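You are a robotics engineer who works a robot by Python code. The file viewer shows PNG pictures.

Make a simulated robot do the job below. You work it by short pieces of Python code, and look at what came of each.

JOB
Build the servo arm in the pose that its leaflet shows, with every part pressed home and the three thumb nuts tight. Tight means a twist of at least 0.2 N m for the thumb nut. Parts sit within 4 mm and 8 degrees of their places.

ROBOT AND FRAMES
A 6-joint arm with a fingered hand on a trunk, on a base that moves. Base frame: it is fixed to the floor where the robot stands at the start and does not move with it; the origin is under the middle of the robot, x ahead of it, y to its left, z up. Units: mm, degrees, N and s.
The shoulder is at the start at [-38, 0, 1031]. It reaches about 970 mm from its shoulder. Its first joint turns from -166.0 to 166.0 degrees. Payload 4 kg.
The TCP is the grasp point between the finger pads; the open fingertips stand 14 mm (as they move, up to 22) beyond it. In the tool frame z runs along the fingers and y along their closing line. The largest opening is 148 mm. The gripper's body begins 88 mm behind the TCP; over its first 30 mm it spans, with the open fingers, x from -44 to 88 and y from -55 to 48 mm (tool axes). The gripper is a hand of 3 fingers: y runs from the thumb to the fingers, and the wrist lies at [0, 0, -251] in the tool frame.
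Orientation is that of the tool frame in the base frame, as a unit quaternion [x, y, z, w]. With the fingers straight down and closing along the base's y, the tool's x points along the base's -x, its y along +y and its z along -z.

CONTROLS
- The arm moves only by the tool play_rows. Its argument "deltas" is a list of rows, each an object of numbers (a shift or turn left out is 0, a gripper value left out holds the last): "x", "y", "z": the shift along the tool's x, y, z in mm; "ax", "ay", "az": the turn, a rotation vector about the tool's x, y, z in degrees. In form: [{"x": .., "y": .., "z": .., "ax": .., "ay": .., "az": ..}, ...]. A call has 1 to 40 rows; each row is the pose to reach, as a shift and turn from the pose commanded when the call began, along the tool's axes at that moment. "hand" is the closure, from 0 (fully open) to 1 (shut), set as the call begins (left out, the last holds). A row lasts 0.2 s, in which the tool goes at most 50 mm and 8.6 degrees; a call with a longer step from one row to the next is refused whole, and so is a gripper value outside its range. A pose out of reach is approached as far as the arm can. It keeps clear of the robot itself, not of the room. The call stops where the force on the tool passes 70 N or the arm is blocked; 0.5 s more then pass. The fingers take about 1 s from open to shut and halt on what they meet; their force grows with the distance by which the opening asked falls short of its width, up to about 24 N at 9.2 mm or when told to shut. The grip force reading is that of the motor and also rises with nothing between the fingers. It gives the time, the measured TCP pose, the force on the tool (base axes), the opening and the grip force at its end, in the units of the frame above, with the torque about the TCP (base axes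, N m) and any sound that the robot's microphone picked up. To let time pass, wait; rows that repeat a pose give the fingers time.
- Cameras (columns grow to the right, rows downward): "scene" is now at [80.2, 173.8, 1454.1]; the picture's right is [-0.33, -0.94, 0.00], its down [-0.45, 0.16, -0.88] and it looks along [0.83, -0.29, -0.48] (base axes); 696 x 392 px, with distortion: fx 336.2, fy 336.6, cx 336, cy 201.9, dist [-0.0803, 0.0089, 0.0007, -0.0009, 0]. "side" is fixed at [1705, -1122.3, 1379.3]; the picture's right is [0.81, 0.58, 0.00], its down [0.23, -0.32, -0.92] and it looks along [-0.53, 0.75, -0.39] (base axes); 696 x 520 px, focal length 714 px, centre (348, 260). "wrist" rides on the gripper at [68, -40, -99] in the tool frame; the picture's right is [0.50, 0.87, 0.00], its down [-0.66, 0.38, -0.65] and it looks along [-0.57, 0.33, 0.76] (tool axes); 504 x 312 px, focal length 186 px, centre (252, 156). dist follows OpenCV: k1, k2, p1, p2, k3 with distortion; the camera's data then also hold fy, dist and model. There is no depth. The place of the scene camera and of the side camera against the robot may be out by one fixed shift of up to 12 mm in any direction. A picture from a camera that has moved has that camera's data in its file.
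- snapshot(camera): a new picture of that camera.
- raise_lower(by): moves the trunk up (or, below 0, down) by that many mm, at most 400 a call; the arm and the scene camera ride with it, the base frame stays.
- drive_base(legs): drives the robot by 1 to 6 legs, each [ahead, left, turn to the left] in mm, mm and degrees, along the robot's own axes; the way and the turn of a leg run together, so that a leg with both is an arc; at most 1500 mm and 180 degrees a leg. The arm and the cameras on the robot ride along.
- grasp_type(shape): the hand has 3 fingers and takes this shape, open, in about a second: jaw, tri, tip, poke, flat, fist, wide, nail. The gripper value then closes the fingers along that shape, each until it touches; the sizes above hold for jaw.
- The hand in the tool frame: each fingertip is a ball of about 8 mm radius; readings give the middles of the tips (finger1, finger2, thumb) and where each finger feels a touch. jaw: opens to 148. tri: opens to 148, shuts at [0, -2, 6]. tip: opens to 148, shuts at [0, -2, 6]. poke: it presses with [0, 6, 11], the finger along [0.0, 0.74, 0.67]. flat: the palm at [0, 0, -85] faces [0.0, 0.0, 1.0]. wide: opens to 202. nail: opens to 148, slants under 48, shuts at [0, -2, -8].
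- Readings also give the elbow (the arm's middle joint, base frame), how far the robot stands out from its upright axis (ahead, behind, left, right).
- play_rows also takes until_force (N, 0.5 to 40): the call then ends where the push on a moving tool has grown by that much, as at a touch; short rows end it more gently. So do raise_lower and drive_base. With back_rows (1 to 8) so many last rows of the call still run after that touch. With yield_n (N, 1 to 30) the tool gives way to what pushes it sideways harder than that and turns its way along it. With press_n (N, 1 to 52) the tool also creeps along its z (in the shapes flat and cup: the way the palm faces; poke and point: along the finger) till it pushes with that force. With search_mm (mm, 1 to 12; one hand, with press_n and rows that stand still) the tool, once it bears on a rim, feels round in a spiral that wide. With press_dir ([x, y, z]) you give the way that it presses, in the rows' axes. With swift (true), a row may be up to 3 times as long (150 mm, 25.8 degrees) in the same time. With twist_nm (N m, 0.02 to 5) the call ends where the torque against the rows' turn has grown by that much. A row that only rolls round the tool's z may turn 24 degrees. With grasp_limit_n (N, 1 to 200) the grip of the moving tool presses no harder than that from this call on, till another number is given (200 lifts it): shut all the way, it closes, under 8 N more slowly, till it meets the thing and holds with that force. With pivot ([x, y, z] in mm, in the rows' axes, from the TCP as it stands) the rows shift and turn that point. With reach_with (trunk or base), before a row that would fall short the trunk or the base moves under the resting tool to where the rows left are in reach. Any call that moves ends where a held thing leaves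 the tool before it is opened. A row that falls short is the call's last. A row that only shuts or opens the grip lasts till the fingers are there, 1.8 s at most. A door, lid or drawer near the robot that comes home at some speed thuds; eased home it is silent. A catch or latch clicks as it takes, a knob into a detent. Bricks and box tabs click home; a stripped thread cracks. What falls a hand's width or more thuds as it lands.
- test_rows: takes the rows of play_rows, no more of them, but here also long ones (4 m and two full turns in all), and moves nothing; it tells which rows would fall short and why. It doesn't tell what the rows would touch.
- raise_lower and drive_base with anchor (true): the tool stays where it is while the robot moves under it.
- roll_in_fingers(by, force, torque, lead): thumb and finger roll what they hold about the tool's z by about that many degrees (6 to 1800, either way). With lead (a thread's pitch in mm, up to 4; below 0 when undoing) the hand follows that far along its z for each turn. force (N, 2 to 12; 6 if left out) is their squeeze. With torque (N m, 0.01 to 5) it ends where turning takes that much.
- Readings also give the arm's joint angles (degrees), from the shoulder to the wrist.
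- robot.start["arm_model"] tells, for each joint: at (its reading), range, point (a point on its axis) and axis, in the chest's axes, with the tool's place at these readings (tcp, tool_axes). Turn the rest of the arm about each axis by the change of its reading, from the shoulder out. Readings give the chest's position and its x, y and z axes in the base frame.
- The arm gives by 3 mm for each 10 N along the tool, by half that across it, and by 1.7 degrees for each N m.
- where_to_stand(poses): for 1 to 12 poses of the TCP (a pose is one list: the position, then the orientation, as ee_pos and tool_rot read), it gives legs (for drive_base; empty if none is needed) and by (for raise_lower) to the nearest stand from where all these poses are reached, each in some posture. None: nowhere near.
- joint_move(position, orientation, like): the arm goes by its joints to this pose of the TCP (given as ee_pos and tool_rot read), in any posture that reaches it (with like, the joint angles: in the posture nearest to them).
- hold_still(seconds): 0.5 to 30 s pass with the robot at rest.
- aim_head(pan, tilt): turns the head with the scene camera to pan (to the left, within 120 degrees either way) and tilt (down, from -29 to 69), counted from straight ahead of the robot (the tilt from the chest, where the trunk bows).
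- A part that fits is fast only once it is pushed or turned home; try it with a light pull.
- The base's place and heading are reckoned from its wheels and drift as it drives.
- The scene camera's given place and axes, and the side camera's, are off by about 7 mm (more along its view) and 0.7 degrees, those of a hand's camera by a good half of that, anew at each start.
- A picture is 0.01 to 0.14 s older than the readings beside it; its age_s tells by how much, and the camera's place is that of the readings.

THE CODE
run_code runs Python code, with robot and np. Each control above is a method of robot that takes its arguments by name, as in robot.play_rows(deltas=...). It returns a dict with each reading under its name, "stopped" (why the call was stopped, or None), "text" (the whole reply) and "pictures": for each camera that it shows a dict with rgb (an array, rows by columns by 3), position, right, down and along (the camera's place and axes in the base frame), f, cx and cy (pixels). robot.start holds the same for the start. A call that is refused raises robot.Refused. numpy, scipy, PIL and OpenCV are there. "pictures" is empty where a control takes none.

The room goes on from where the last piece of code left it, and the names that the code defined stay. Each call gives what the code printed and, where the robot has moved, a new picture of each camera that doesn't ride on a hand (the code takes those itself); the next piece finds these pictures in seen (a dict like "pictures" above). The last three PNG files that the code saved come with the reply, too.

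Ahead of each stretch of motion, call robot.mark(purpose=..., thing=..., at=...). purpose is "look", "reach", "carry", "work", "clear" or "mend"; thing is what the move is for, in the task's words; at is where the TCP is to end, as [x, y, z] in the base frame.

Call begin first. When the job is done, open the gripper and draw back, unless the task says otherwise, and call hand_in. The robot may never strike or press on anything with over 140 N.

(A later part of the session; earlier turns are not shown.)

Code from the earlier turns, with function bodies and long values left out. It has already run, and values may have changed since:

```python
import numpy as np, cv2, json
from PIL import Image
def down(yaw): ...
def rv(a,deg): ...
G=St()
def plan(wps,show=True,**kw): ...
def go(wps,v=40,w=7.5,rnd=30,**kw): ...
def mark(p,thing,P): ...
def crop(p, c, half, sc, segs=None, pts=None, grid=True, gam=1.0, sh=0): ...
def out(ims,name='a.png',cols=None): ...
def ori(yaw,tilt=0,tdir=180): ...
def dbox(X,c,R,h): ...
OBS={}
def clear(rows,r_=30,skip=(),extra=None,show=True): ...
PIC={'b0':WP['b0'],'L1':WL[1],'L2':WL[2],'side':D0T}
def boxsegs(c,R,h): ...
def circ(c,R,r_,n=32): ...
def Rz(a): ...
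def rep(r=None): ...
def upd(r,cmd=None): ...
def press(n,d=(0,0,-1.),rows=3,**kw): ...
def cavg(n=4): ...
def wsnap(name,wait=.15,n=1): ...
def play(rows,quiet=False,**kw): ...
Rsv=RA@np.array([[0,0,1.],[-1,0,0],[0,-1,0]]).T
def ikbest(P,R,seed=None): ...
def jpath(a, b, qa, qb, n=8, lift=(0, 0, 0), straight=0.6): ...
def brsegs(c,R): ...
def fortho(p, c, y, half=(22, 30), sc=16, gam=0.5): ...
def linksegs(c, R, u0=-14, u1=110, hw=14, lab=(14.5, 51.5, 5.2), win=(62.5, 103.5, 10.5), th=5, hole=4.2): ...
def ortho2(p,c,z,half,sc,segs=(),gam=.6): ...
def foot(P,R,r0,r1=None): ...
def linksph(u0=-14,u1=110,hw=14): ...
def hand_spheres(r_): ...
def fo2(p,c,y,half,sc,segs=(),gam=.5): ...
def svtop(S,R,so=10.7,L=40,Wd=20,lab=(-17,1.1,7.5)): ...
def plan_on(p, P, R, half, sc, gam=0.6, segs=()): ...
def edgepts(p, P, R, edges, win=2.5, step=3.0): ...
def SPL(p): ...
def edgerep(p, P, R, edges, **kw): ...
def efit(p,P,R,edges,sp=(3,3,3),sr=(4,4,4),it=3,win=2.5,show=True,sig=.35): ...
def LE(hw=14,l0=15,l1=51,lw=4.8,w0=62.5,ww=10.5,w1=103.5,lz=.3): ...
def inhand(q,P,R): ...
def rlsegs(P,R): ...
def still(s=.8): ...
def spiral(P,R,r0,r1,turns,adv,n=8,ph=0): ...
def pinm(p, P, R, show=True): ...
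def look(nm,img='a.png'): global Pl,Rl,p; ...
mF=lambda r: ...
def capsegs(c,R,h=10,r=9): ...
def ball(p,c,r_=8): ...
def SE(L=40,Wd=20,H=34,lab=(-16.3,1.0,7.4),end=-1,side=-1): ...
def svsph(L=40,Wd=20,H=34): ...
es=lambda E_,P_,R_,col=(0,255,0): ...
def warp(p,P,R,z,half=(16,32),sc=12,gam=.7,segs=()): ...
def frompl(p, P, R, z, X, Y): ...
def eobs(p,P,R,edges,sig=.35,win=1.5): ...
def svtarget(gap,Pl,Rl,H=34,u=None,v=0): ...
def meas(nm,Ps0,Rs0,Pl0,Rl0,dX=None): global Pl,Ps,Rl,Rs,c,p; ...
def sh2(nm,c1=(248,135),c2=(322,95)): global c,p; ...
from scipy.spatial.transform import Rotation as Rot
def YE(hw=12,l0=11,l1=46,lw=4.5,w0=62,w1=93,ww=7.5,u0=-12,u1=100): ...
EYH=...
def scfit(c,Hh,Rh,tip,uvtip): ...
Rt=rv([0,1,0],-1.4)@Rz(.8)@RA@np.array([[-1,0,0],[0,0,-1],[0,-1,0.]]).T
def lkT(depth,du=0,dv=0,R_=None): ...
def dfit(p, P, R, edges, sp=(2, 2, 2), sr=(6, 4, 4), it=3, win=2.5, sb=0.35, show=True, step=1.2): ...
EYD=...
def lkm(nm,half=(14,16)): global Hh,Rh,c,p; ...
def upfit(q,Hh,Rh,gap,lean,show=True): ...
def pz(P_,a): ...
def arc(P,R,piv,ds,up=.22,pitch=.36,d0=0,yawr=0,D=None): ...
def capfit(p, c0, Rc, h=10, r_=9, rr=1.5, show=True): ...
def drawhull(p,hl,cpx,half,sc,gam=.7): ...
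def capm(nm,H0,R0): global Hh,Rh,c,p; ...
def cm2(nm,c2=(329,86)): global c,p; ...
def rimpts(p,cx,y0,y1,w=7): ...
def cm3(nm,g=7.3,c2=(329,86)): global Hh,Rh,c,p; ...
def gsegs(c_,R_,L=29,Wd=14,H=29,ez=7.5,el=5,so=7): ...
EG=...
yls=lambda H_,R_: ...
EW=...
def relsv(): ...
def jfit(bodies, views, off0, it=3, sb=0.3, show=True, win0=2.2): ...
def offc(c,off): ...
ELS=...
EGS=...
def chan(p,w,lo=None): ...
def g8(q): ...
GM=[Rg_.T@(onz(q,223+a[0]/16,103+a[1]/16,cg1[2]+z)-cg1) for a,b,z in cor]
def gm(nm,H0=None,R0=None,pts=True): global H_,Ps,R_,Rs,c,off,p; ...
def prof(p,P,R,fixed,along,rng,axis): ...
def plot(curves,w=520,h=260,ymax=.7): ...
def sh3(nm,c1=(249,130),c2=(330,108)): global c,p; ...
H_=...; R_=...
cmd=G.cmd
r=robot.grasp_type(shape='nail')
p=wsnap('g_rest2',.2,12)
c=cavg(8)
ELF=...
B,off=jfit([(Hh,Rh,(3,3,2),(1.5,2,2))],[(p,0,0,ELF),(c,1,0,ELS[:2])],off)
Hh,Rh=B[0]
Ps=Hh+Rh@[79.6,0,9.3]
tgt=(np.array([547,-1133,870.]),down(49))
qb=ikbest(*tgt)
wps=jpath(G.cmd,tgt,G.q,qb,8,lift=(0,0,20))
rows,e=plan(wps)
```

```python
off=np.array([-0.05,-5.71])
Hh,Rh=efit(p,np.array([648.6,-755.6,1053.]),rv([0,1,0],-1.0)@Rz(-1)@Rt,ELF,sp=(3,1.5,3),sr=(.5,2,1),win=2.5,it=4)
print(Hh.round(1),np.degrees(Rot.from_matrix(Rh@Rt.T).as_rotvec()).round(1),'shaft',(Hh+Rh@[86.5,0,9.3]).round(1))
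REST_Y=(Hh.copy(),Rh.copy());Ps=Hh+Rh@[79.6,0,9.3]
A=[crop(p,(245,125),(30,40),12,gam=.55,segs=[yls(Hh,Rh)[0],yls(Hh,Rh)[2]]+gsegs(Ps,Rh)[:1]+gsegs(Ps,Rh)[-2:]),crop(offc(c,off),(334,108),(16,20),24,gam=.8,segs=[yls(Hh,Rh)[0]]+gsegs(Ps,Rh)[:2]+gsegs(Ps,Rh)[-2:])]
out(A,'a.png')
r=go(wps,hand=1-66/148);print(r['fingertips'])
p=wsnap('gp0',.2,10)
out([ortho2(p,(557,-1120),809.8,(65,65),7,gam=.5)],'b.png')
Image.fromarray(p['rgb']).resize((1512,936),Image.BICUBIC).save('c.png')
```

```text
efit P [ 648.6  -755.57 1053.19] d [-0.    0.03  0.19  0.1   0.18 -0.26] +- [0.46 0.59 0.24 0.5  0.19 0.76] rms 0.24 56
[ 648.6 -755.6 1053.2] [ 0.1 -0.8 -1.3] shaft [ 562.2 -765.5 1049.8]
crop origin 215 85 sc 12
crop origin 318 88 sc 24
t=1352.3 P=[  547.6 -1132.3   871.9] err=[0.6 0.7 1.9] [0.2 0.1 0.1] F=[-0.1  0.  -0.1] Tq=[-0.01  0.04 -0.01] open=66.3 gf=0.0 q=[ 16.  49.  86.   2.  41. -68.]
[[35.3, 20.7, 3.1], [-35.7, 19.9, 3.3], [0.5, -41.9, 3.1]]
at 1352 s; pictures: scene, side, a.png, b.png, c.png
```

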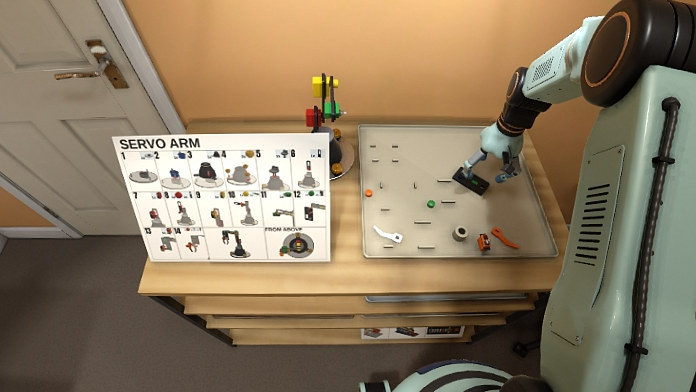

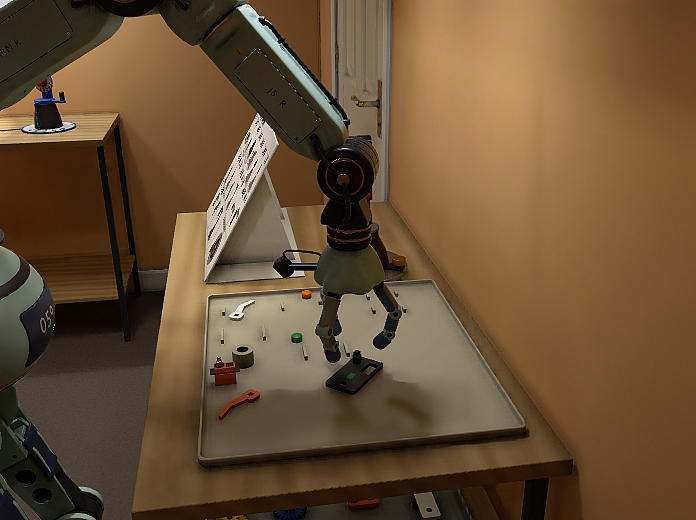

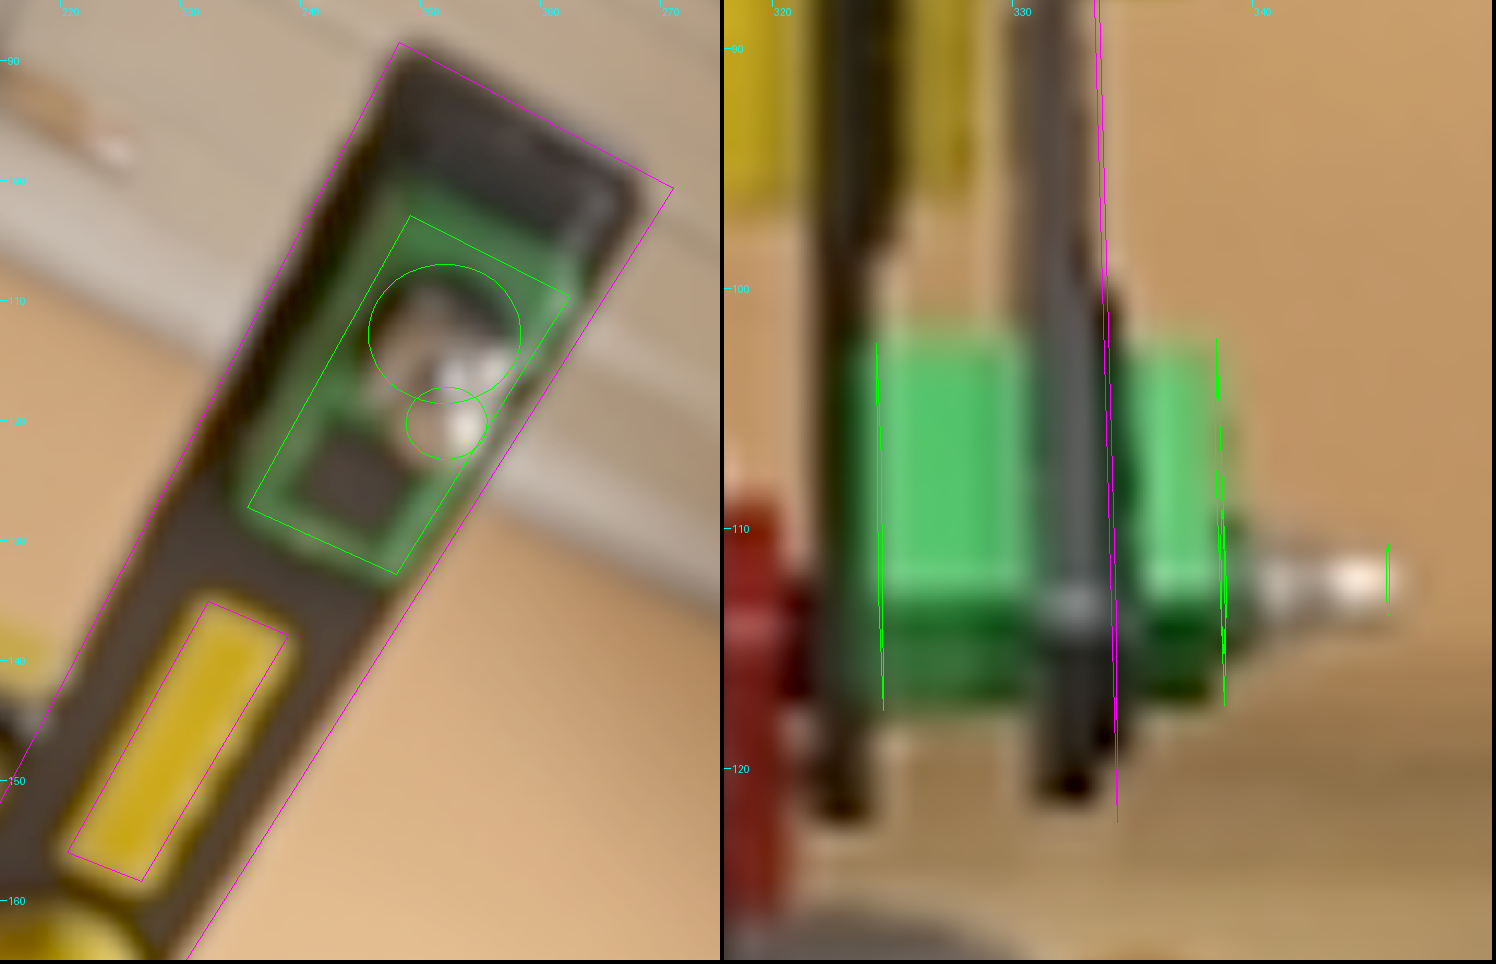

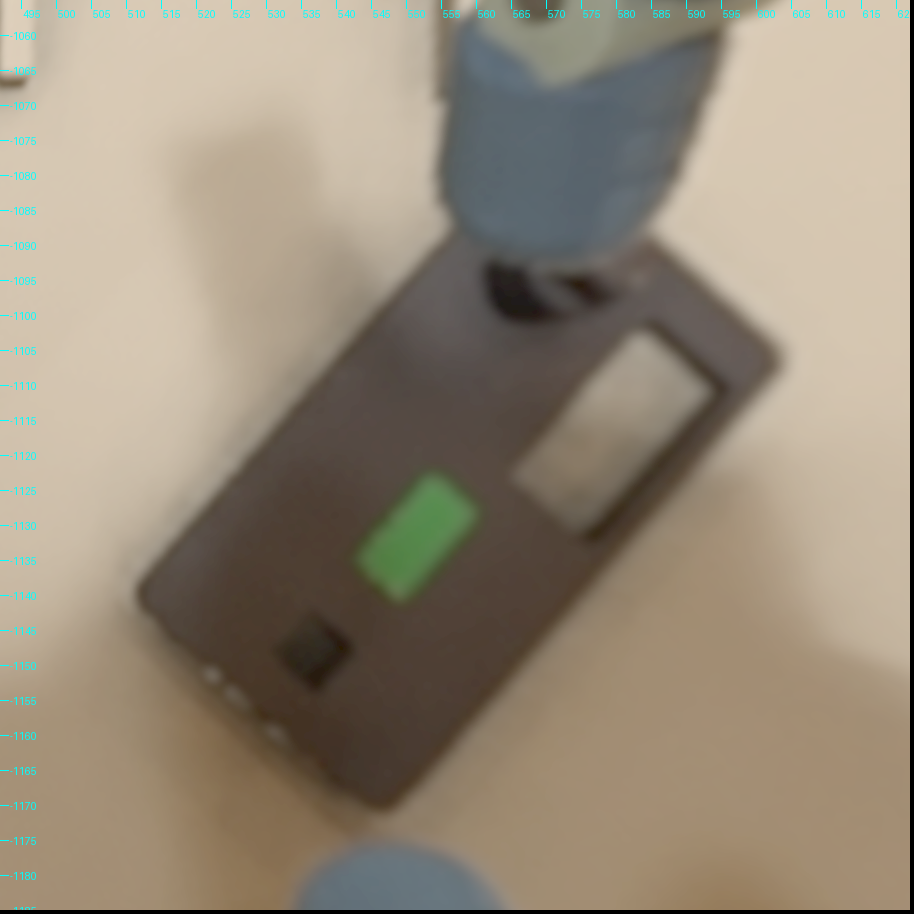

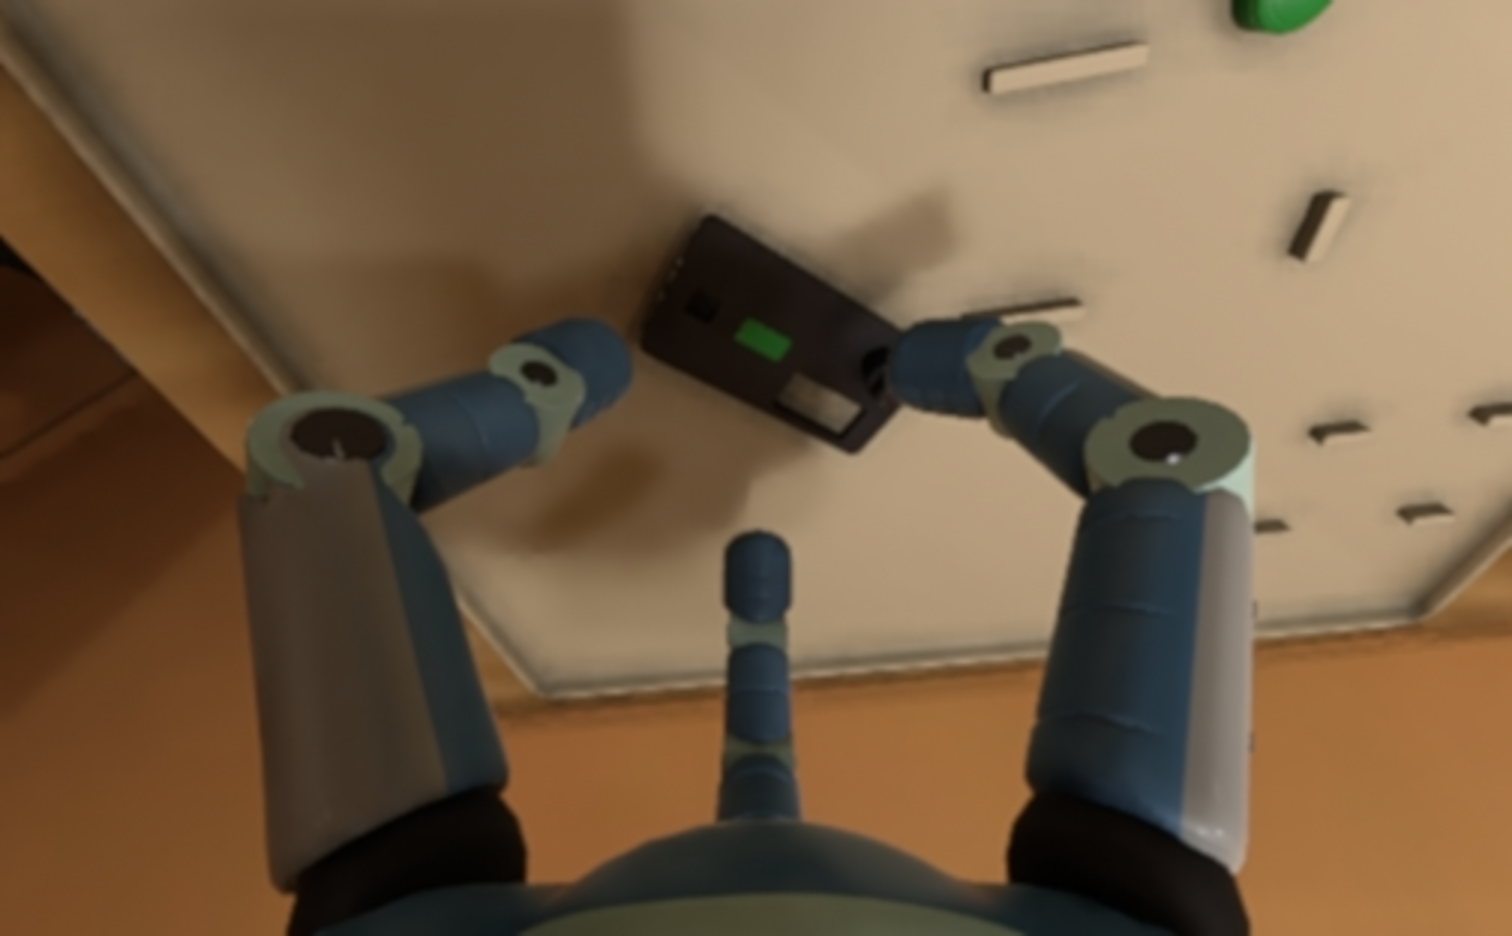

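```python
Pg=np.array([537,-1147.8,809.8]);Rg=Rz(48.8)
def gpsegs(P,R,u0=-12.3,u1=74,hw=23.5,lab=(12,28.5,4),win=(39,69,-21,-6),peg=(61.5,12.5)):
    def rc(a,b,c_,d,z=0): return np.array([P+R@[u,v,z] for u,v in [(a,c_),(b,c_),(b,d),(a,d),(a,c_)]])
    return [rc(u0,u1,-hw,hw),rc(-4.2,4.2,-4.2,4.2),rc(lab[0],lab[1],-lab[2],lab[2],.5),rc(*win),circ(P+R@[peg[0],peg[1],0],R,7)]
out([plan_on(p,Pg+Rg@[30,0,0],Rg,(30,50),10,.45,segs=gpsegs(Pg,Rg)),plan_on(p,Pg+Rg@[30,0,0],Rg,(30,50),10,.45)],'a.png')
E0=[((-8,23.5,-5),(45,23.5,-5),'s+b'),((-8,-23.5,0),(70,-23.5,0),'s-'),((-12.3,-20,-5),(-12.3,20,-5),'u0b'),((74,-20,0),(74,0,0),'u1'),((14,4,.5),(27,4,.5),'lab+'),((14,-4,.5),(27,-4,.5),'lab-'),((12,-2.5,.5),(12,2.5,.5),'lab0'),((28.5,-2.5,.5),(28.5,2.5,.5),'lab1'),((39,-17,0),(39,-8,0),'w0'),((69,-17,-5),(69,-8,-5),'w1b'),((42,-6,0),(64,-6,0),'w+'),((44,-21,-5),(66,-21,-5),'w-b'),((-4.2,-2,0),(-4.2,2,0),'h0'),((4.2,-2,0),(4.2,2,0),'h1'),((-2,4.2,0),(2,4.2,0),'h+'),((-2,-4.2,0),(2,-4.2,0),'h-')]
edgerep(p,Pg,Rg,E0,win=2.5,step=1.2);print(Rg.T@(p['position']-Pg))
```

```text
s+b 24.58(0.07,48) | s- -24.52(0.08,60) | u0b -12.05(1.31,21) | u1 77.10(0.04,5) | lab+ 3.90(0.06,12) | lab- -3.90(0.05,11) | lab0 13.62(0.12,5) | lab1 29.51(0.05,5) | w0 37.68(0.63,7) | w1b 67.26(0.06,7) | w+ -4.99(0.08,17) | w-b -20.11(0.06,16) | h0 -5.01(0.08,4) | h1 4.52(0.05,4) | h+ 4.53(0.11,4) | h- -4.81(0.09,4)
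[-24.21  71.13 163.23]
at 1352 s; pictures: a.png
```

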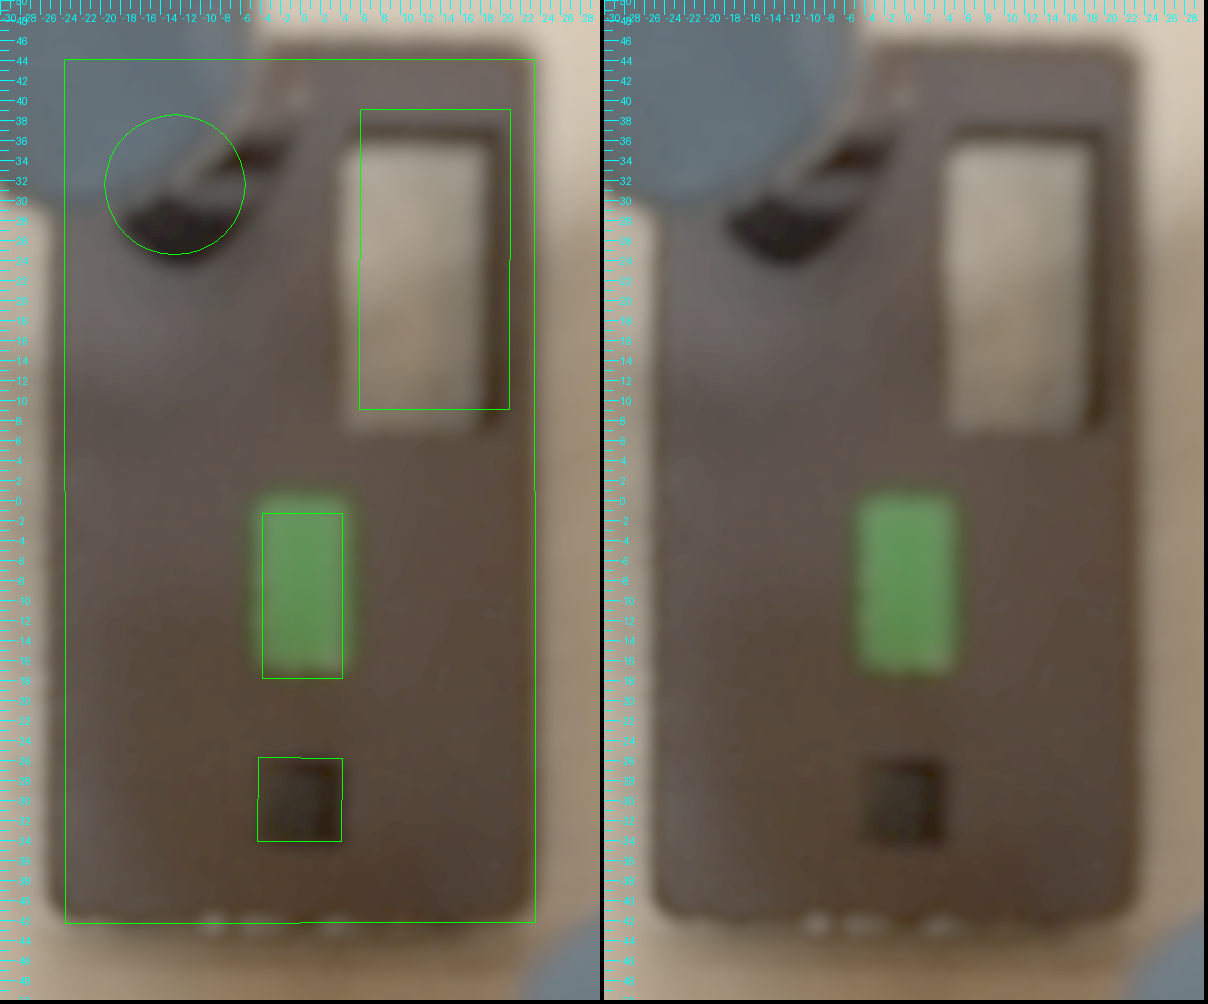

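```python
EP=[((-8,24.5,-5),(45,24.5,-5),'s+b'),((-8,-24.5,0),(70,-24.5,0),'s-'),((77.1,-20,0),(77.1,0,0),'u1'),((15.5,3.9,.5),(28,3.9,.5),'lab+'),((15.5,-3.9,.5),(28,-3.9,.5),'lab-'),((13.8,-2.5,.5),(13.8,2.5,.5),'lab0'),((29.7,-2.5,.5),(29.7,2.5,.5),'lab1'),((37.5,-17,0),(37.5,-8,0),'w0'),((67.5,-17,-5),(67.5,-8,-5),'w1b'),((42,-5,0),(64,-5,0),'w+'),((44,-20.1,-5),(66,-20.1,-5),'w-b')]
GP=dict(u0=-12.7,u1=77.1,hw=24.5,lab=(13.8,29.7,3.9),win=(37.5,67.5,-20.1,-5),peg=(60.5,12.5))
Pg,Rg=efit(p,Pg,Rg,EP,sp=(2,2,.1),sr=(.1,.1,2));yg=np.degrees(np.arctan2(Rg[1,0],Rg[0,0]));print(yg)
T_=Pg+Rg@[16.9,0,0];T_[2]=828
mark('reach','green plate',np.r_[T_[:2],812])
r=go([(T_,down(yg))],v=22,hand=1-60/148);print(r['fingertips'])
p=wsnap('gp1',.2,10)
Pg,Rg=efit(p,Pg,Rg,EP,sp=(3,3,2),sr=(.3,.3,2),win=3.5,it=4)
print('TCP in plate',(Rg.T@(G.P-Pg)).round(2),'tips',[(Rg.T@(G.P+G.R@np.array(t)-Pg)).round(1) for t in r['fingertips']])
out([crop(p,(249,140),(75,55),8,gam=.5,segs=gpsegs(Pg,Rg,**GP)+[(ball(p,G.P+G.R@np.array(t)),(255,0,255)) for t in r['fingertips']])],'a.png')
```

```text
efit P [  536.88 -1147.83   809.83] d [-0.12 -0.03  0.03  0.01 -0.03 -0.05] +- [0.11 0.11 0.1  0.1  0.1  0.14] rms 0.1 83
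48.74777145794581
t=1353.8 P=[  549.  -1136.8   827.1] err=[ 1.  -1.7 -0.9] [-0.2  0.2 -0. ] F=[ 0.6 -0.  -0.4] Tq=[ 0.01  0.02 -0.02] open=59.5 gf=0.0 q=[ 17.  54.  84.   2.  38. -68.]
[[32.4, 19.6, -0.6], [-33.1, 19.4, -1.2], [0.0, -37.8, -1.8]]
efit P [  537.2  -1148.16   809.19] d [ 0.31 -0.33 -0.64  0.01  0.13 -0.02] +- [0.24 0.12 0.36 0.21 0.27 0.16] rms 0.23 94
TCP in plate [16.29 -1.35 17.93] tips [array([35.9, 31. , 18.4]), array([ 35.7, -34.5,  19.1]), array([-21.5,  -1.3,  19.8])]
crop origin 174 85 sc 8
at 1354 s; pictures: scene, side, a.png
```

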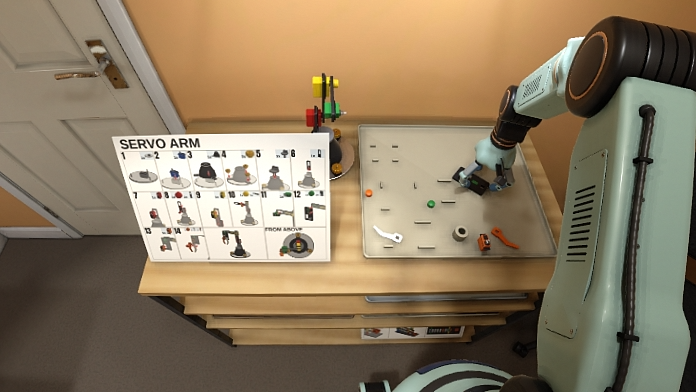

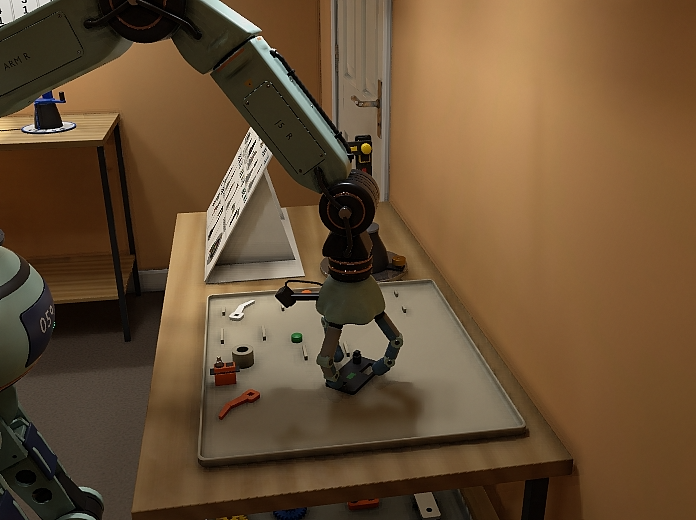

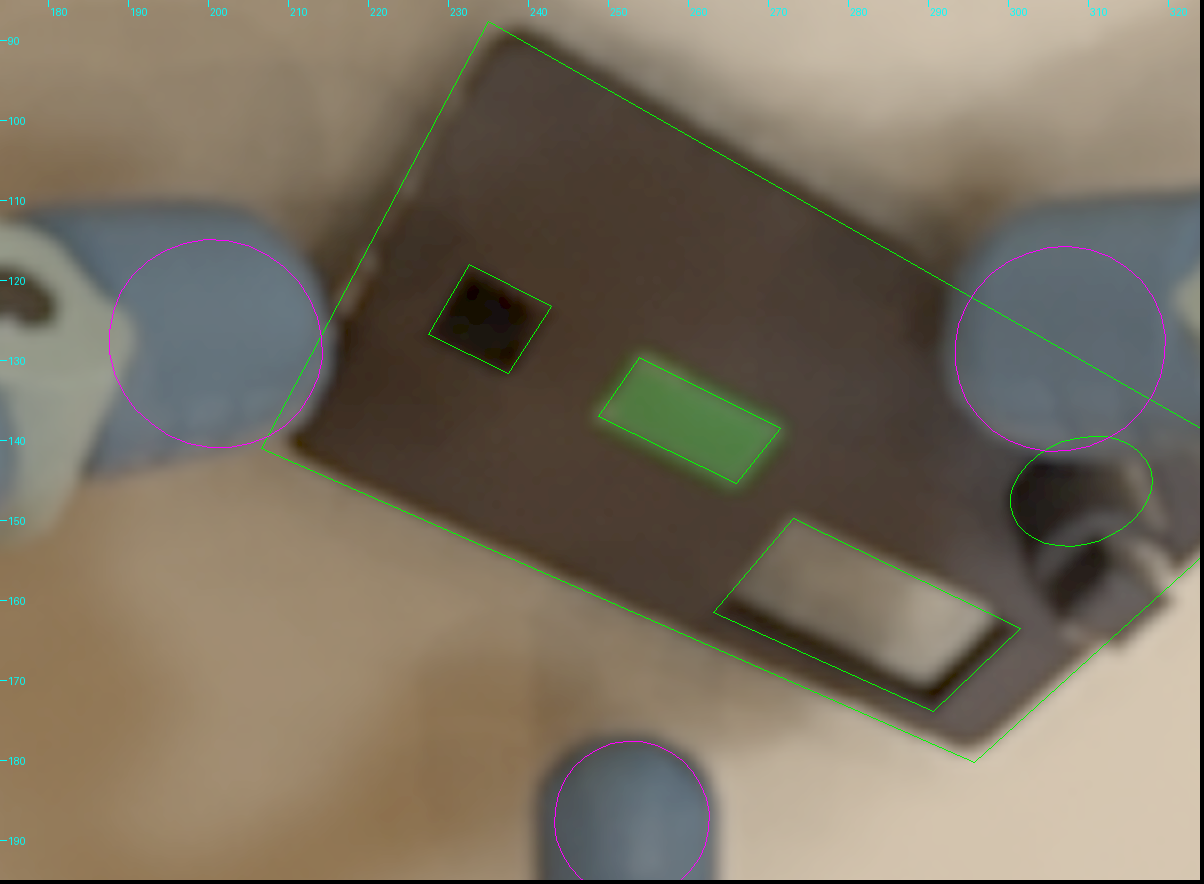

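```python
T_=G.cmd[0]+Rg@[0.3,1.7,0]+(G.P-G.cmd[0])*np.array([1,1,0])
rows=[(np.r_[T_[:2],z],G.cmd[1]) for z in (824,821,818,815.5,813,811,809)]
r=play(rows,until_force=2.5);print(r['fingertips'],r.get('touch'))
p=wsnap('gp2',.1,8)
Pg,Rg=efit(p,Pg,Rg,EP,sp=(3,3,2),sr=(.3,.3,2),win=3,it=4)
print('TCP in plate',(Rg.T@(G.P-Pg)).round(2),'tips',[(Rg.T@(G.P+G.R@np.array(t)-Pg)).round(1) for t in r['fingertips']])
out([crop(p,(249,140),(75,55),8,gam=.5,segs=gpsegs(Pg,Rg,**GP)+[(ball(p,G.P+G.R@np.array(t)),(255,0,255)) for t in r['fingertips']])],'a.png')
```

```text
t=1355.6 P=[  546.9 -1135.5   811.5] err=[0. 0. 0.] [0. 0. 0.] F=[ 0.1  0.9 -0.1] Tq=[-0.02 -0.01  0.01] open=60.0 gf=0.1 q=[ 16.  55.  84.   2.  36. -68.] | touch: [[31.2, 20.0, 7.8], -, -] | stopped in row 7: the force on the tool changed by as much as was asked; the commanded pose now lies on the row's line, as far along as the tool got
[[32.4, 19.6, -0.6], [-33.1, 19.4, -1.2], [-0.6, -37.7, -1.5]] [[31.2, 20.0, 7.8], None, None]
efit P [  536.2  -1147.57   808.05] d [-1.    0.59 -1.14  0.02  0.28 -0.03] +- [0.27 0.11 0.39 0.2  0.3  0.16] rms 0.28 101
TCP in plate [16.08 -0.06  3.51] tips [array([35.7, 32.4,  4. ]), array([ 35.5, -33.1,   4.8]), array([-21.6,  -0.7,   5. ])]
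crop origin 174 85 sc 8
at 1356 s; pictures: scene, side, a.png
```

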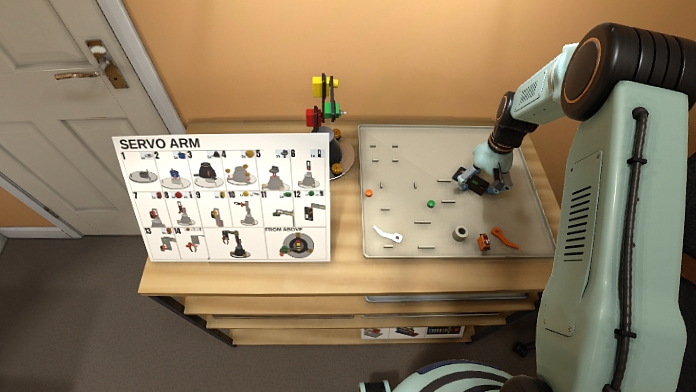

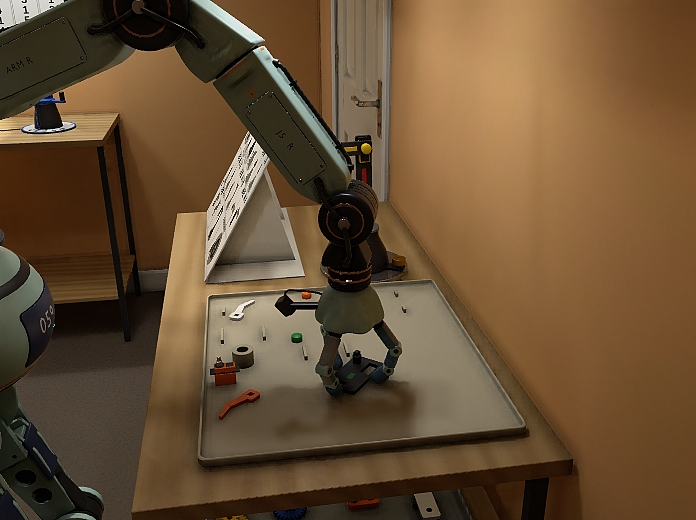

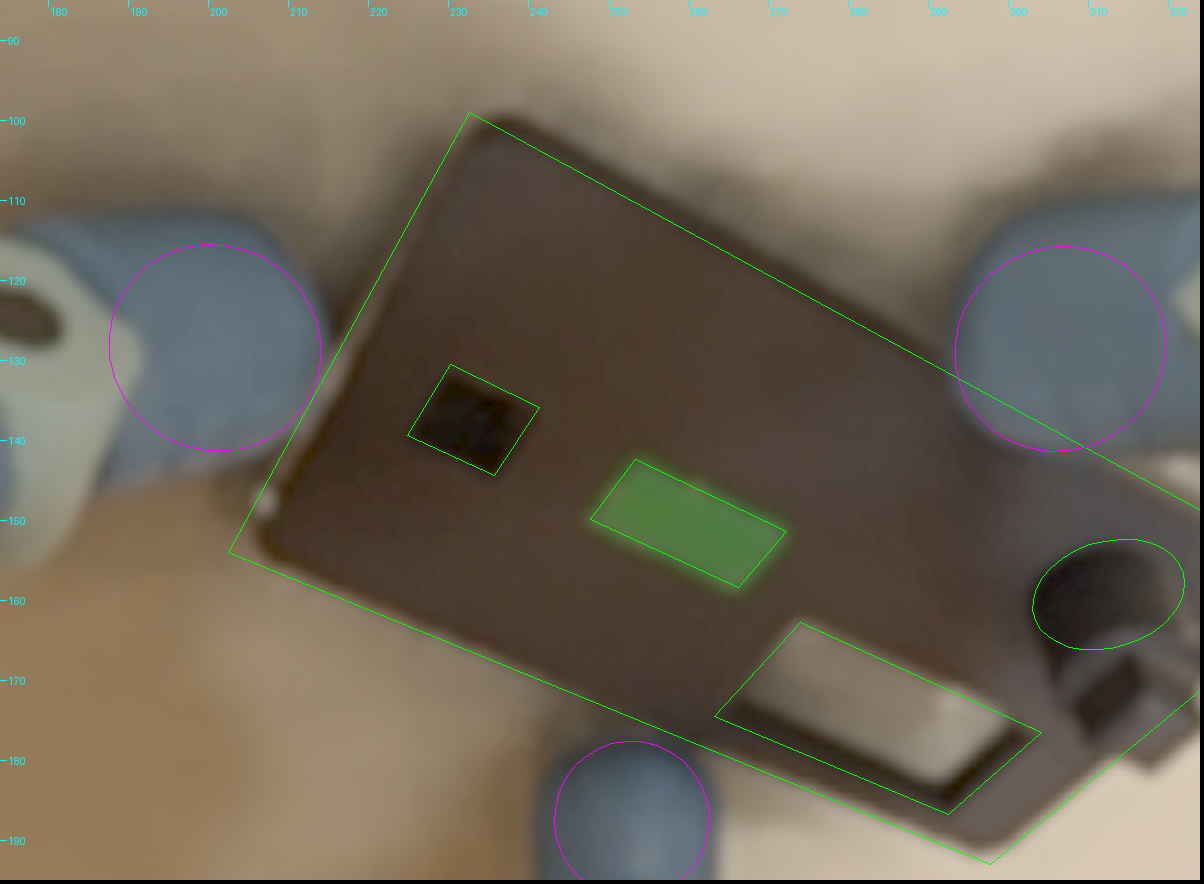

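```python
r=press(4.5,rows=3);print(r['fingertips'],r.get('touch'))
r=press(4,rows=2,hand=1,grasp_limit_n=6);print(r['fingertips'],r.get('touch'))
p=wsnap('gp3',.05,6)
Pg,Rg=efit(p,Pg,Rg,EP,sp=(3,3,2),sr=(2,2,2),win=3,it=4)
print('TCP in plate',(Rg.T@(G.P-Pg)).round(2),'tips',[(Rg.T@(G.P+G.R@np.array(t)-Pg)).round(1) for t in r['fingertips']])
out([crop(p,(249,140),(75,55),8,gam=.5,segs=gpsegs(Pg,Rg,**GP)+[(ball(p,G.P+G.R@np.array(t)),(255,0,255)) for t in r['fingertips']])],'a.png')
```

```text
t=1356.7 P=[  547.  -1135.4   811.1] err=[0. 0. 0.] [0. 0. 0.] F=[ 0.8 -0.   4.4] Tq=[ 0.03 -0.01  0.01] open=60.2 gf=0.0 q=[ 16.  56.  84.   2.  36. -68.] | mean force: [-0.13, -0.29, 4.14] | touch: [[30.9, 17.9, 8.3], [-30.8, 18.7, 8.4], [-0.1, -38.1, 7.6]]
[[32.4, 19.6, -0.6], [-33.1, 19.4, -1.2], [0.2, -37.8, -0.6]] [[30.9, 17.9, 8.3], [-30.8, 18.7, 8.4], [-0.1, -38.1, 7.6]]
t=1357.6 P=[  547.9 -1134.7   810.3] err=[0. 0. 0.] [0. 0. 0.] F=[ 0.8 -0.1 -0.9] Tq=[-0.   -0.01 -0.02] open=53.0 gf=0.1 q=[ 16.  56.  84.   2.  36. -68.] | mean force: [0.27, -0.16, 0.41]
[[31.2, 18.1, -3.8], [-31.1, 17.9, -4.3], [-0.3, -31.9, -7.5]] None
efit P [  537.79 -1147.4    809.26] d [1.59 0.16 1.21 0.22 0.39 0.17] +- [0.37 0.12 0.52 0.28 0.43 0.18] rms 0.31 99
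TCP in plate [16.21  0.79  1.11] tips [array([34.4, 32. ,  4.5]), array([ 34. , -30.3,   5.8]), array([-15.7,   0.7,   8.6])]
crop origin 174 85 sc 8
at 1358 s; pictures: scene, side, a.png
```

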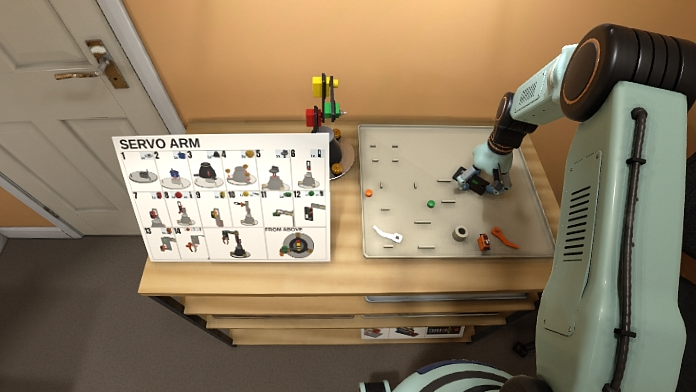

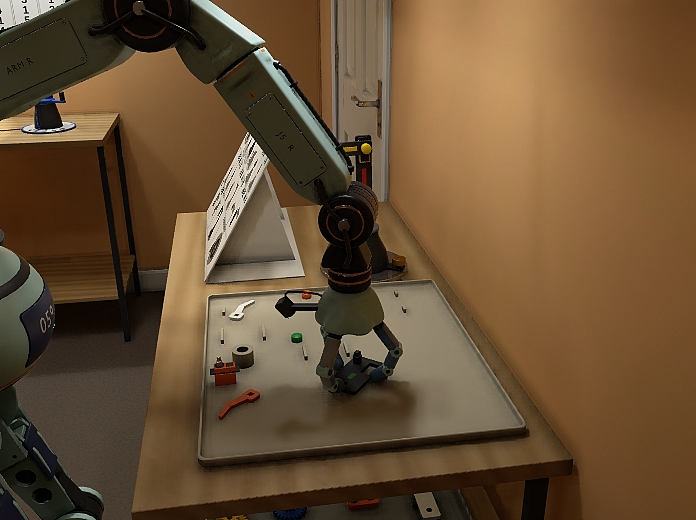

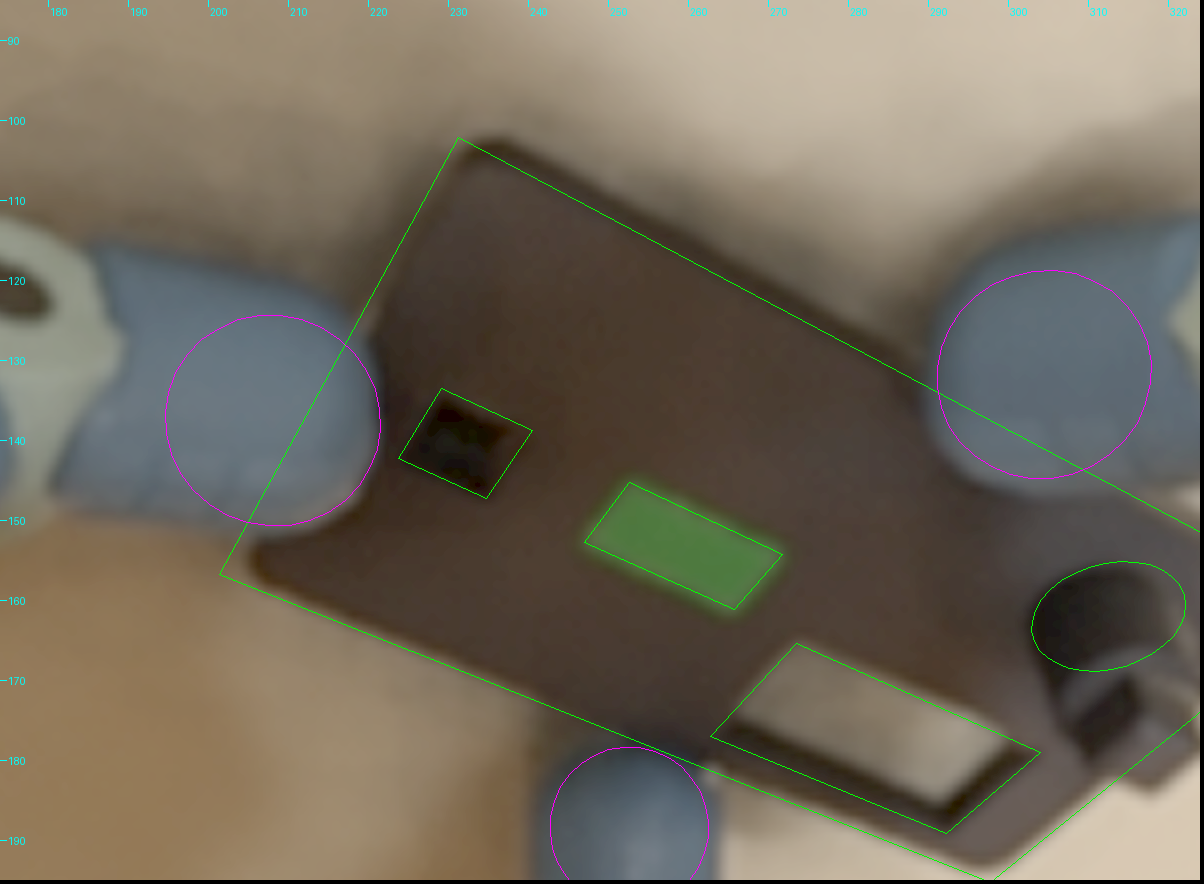

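```python
mark('mend','green plate',np.r_[G.P[:2],808])
T_=G.P+Rg@[1.0,-.8,0];T_[2]=812.3
r=play([(T_,G.cmd[1])]*2,hand=1-59/148,grasp_limit_n=12);print(r['fingertips'],r.get('touch'))
p=wsnap('gp4',.05,6)
Pg,Rg=efit(p,Pg,Rz(yg),EP,sp=(3,3,2),sr=(.3,.3,2),win=3,it=4)
print('TCP in plate',(Rg.T@(G.P-Pg)).round(2),'tips',[(Rg.T@(G.P+G.R@np.array(t)-Pg)).round(1) for t in r['fingertips']])
out([crop(p,(249,140),(75,55),8,gam=.5,segs=gpsegs(Pg,Rg,**GP)+[(ball(p,G.P+G.R@np.array(t)),(255,0,255)) for t in r['fingertips']])],'a.png')
```

```text
t=1358.4 P=[  549.9 -1134.6   813.8] err=[ 0.8 -0.2  1.5] [-0.2  0.1  0.2] F=[-0.4  0.7  5.1] Tq=[-0.16  0.14  0.04] open=58.2 gf=0.1 q=[ 16.  55.  83.   2.  37. -67.] | touch: [-, -, [-1.7, -33.5, 5.5]]
[[33.0, 19.2, -1.6], [-32.3, 18.8, -1.0], [0.1, -34.4, -3.8]] [None, None, [-1.7, -33.5, 5.5]]
efit P [  539.1  -1148.23   807.98] d [ 1.31 -0.83 -1.29 -0.03  0.12  0.15] +- [0.3  0.2  0.36 0.24 0.27 0.2 ] rms 0.42 92
TCP in plate [17.36  0.8   5.85] tips [array([36.5, 33.8,  7.2]), array([ 36.2, -31.5,   6.8]), array([-17. ,   0.9,   9.9])]
crop origin 174 85 sc 8
at 1359 s; pictures: scene, side, a.png
```

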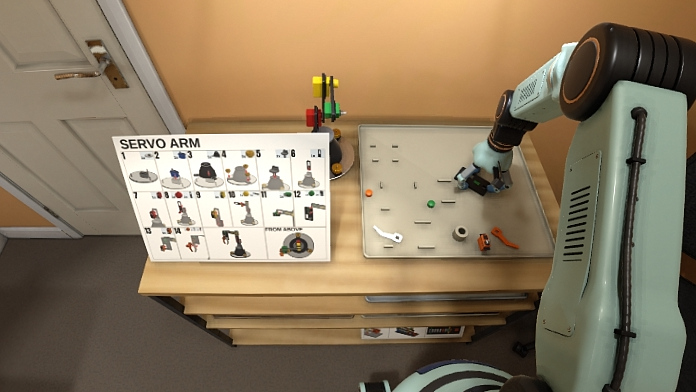

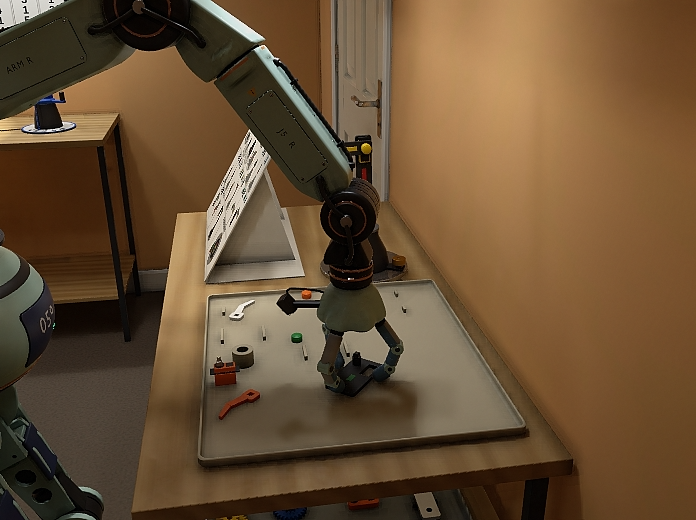

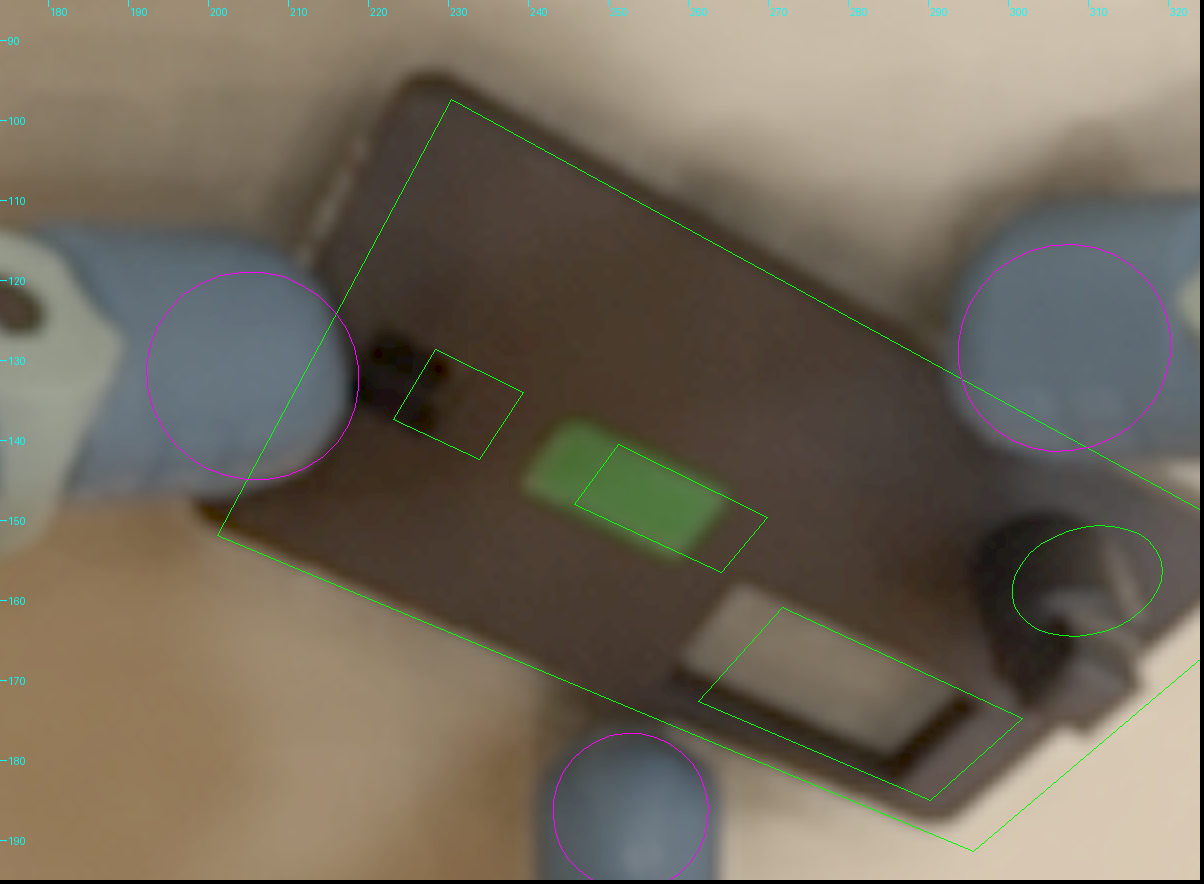

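```python
Pg,Rg=efit(p,Pg+Rg@[-5.7,0,0],Rz(yg),EP,sp=(3,3,2),sr=(.3,.3,2),win=2.5,it=4)
yg=np.degrees(np.arctan2(Rg[1,0],Rg[0,0]));PEG=np.array([60.5,12.5,0])
pc=Pg+Rg@PEG;yw=yg+np.degrees(np.arctan2(12.5,60.5))+180-120;print(pc,yg,yw)
mark('mend','green plate',np.r_[pc[:2],810])
r=play([(G.P+[0,0,d],G.R) for d in (3,9)])
wps=[(G.P+[0,0,26],ori(yg+6)),(np.r_[(G.P[:2]+pc[:2])/2,850],down((yg+yw)/2)),(np.r_[pc[:2],846],down(yw-6)),(np.r_[pc[:2],838],down(yw))]
rows,e=plan(wps,v=25,rnd=12);print(G.shape);clear(rows,24,skip=('peg',))
r=go(wps,v=25,rnd=12,hand=1-30/148);print(r['fingertips'])
p=wsnap('gp5',.2,10)
Pg,Rg=efit(p,Pg,Rz(yg),[e for e in EP if e[2] not in ('s+b','s-','w1b','w-b','w0','w+','u1')]+[((-8,24.5,0),(30,24.5,0),'s+'),((-8,-24.5,0),(30,-24.5,0),'s-')],sp=(3,3,2),sr=(.3,.3,2),win=3,it=4)
print('TCP in plate',(Rg.T@(G.P-Pg)).round(2),'cam',(Rg.T@(p['position']-Pg)).round(1))
pegs=lambda P,R,h=11,h2=19:[circ(P+R@(PEG+[0,0,h]),R,6.5)]+boxsegs(P+R@(PEG+[0,0,(h+h2)/2]),R,[4,4,(h2-h)/2])[:1]
out([crop(p,(249,90),(80,85),6,gam=.5,segs=gpsegs(Pg,Rg,**GP)+pegs(Pg,Rg))],'a.png')
```

```text
efit P [  535.79 -1151.83   808.21] d [0.44 0.7  0.22 0.12 0.28 0.12] +- [0.26 0.12 0.39 0.21 0.31 0.17] rms 0.27 99
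[  566.18 -1098.04   808.17] 48.863939353831945 120.53764966671673
t=1359.5 P=[  549.  -1135.4   822.7] err=[-0.9 -0.8 -0.1] [ 0.2 -0.1 -0.3] F=[-0.1 -0.4 -0.1] Tq=[-0.01 -0.03  0.  ] open=59.5 gf=0.0 q=[ 16.  54.  84.   2.  37. -68.]
n 11 maxerr 0.03 qmin [  13.   51.   83.    2.   38. -135.] qmax [ 17.  53.  85.   2.  40. -71.] end [  13.   53.   83.    2.   39. -135.] maxstep [0. 1. 0. 0. 1. 7.]
nail
n 11 maxerr 0.03 qmin [  13.   51.   83.    2.   38. -135.] qmax [ 17.  53.  85.   2.  40. -71.] end [  13.   53.   83.    2.   39. -135.] maxstep [0. 1. 0. 0. 1. 7.]
{'table': (34.5, 0, 9), 'cone': (-26.5, 6, 20)}
t=1362.2 P=[  567.1 -1097.9   837.1] err=[ 0.9  0.1 -0.9] [-0.1 -0.1  0.3] F=[-0.2  0.1  0. ] Tq=[ 0.01 -0.    0.  ] open=30.4 gf=0.1 q=[  13.   53.   83.    1.   39. -135.]
[[19.2, 12.0, -8.0], [-19.3, 12.3, -7.6], [-0.6, -23.0, -8.7]]
efit P [  535.41 -1152.43   809.  ] d [-0.39 -0.6   0.79 -0.42 -0.   -0.3 ] +- [0.1  0.11 0.27 0.58 0.29 0.21] rms 0.39 63
TCP in plate [61.66 12.17 28.49] cam [-17.9  -7.2 129. ]
crop origin 169 5 sc 6
at 1362 s; pictures: scene, side, a.png
```

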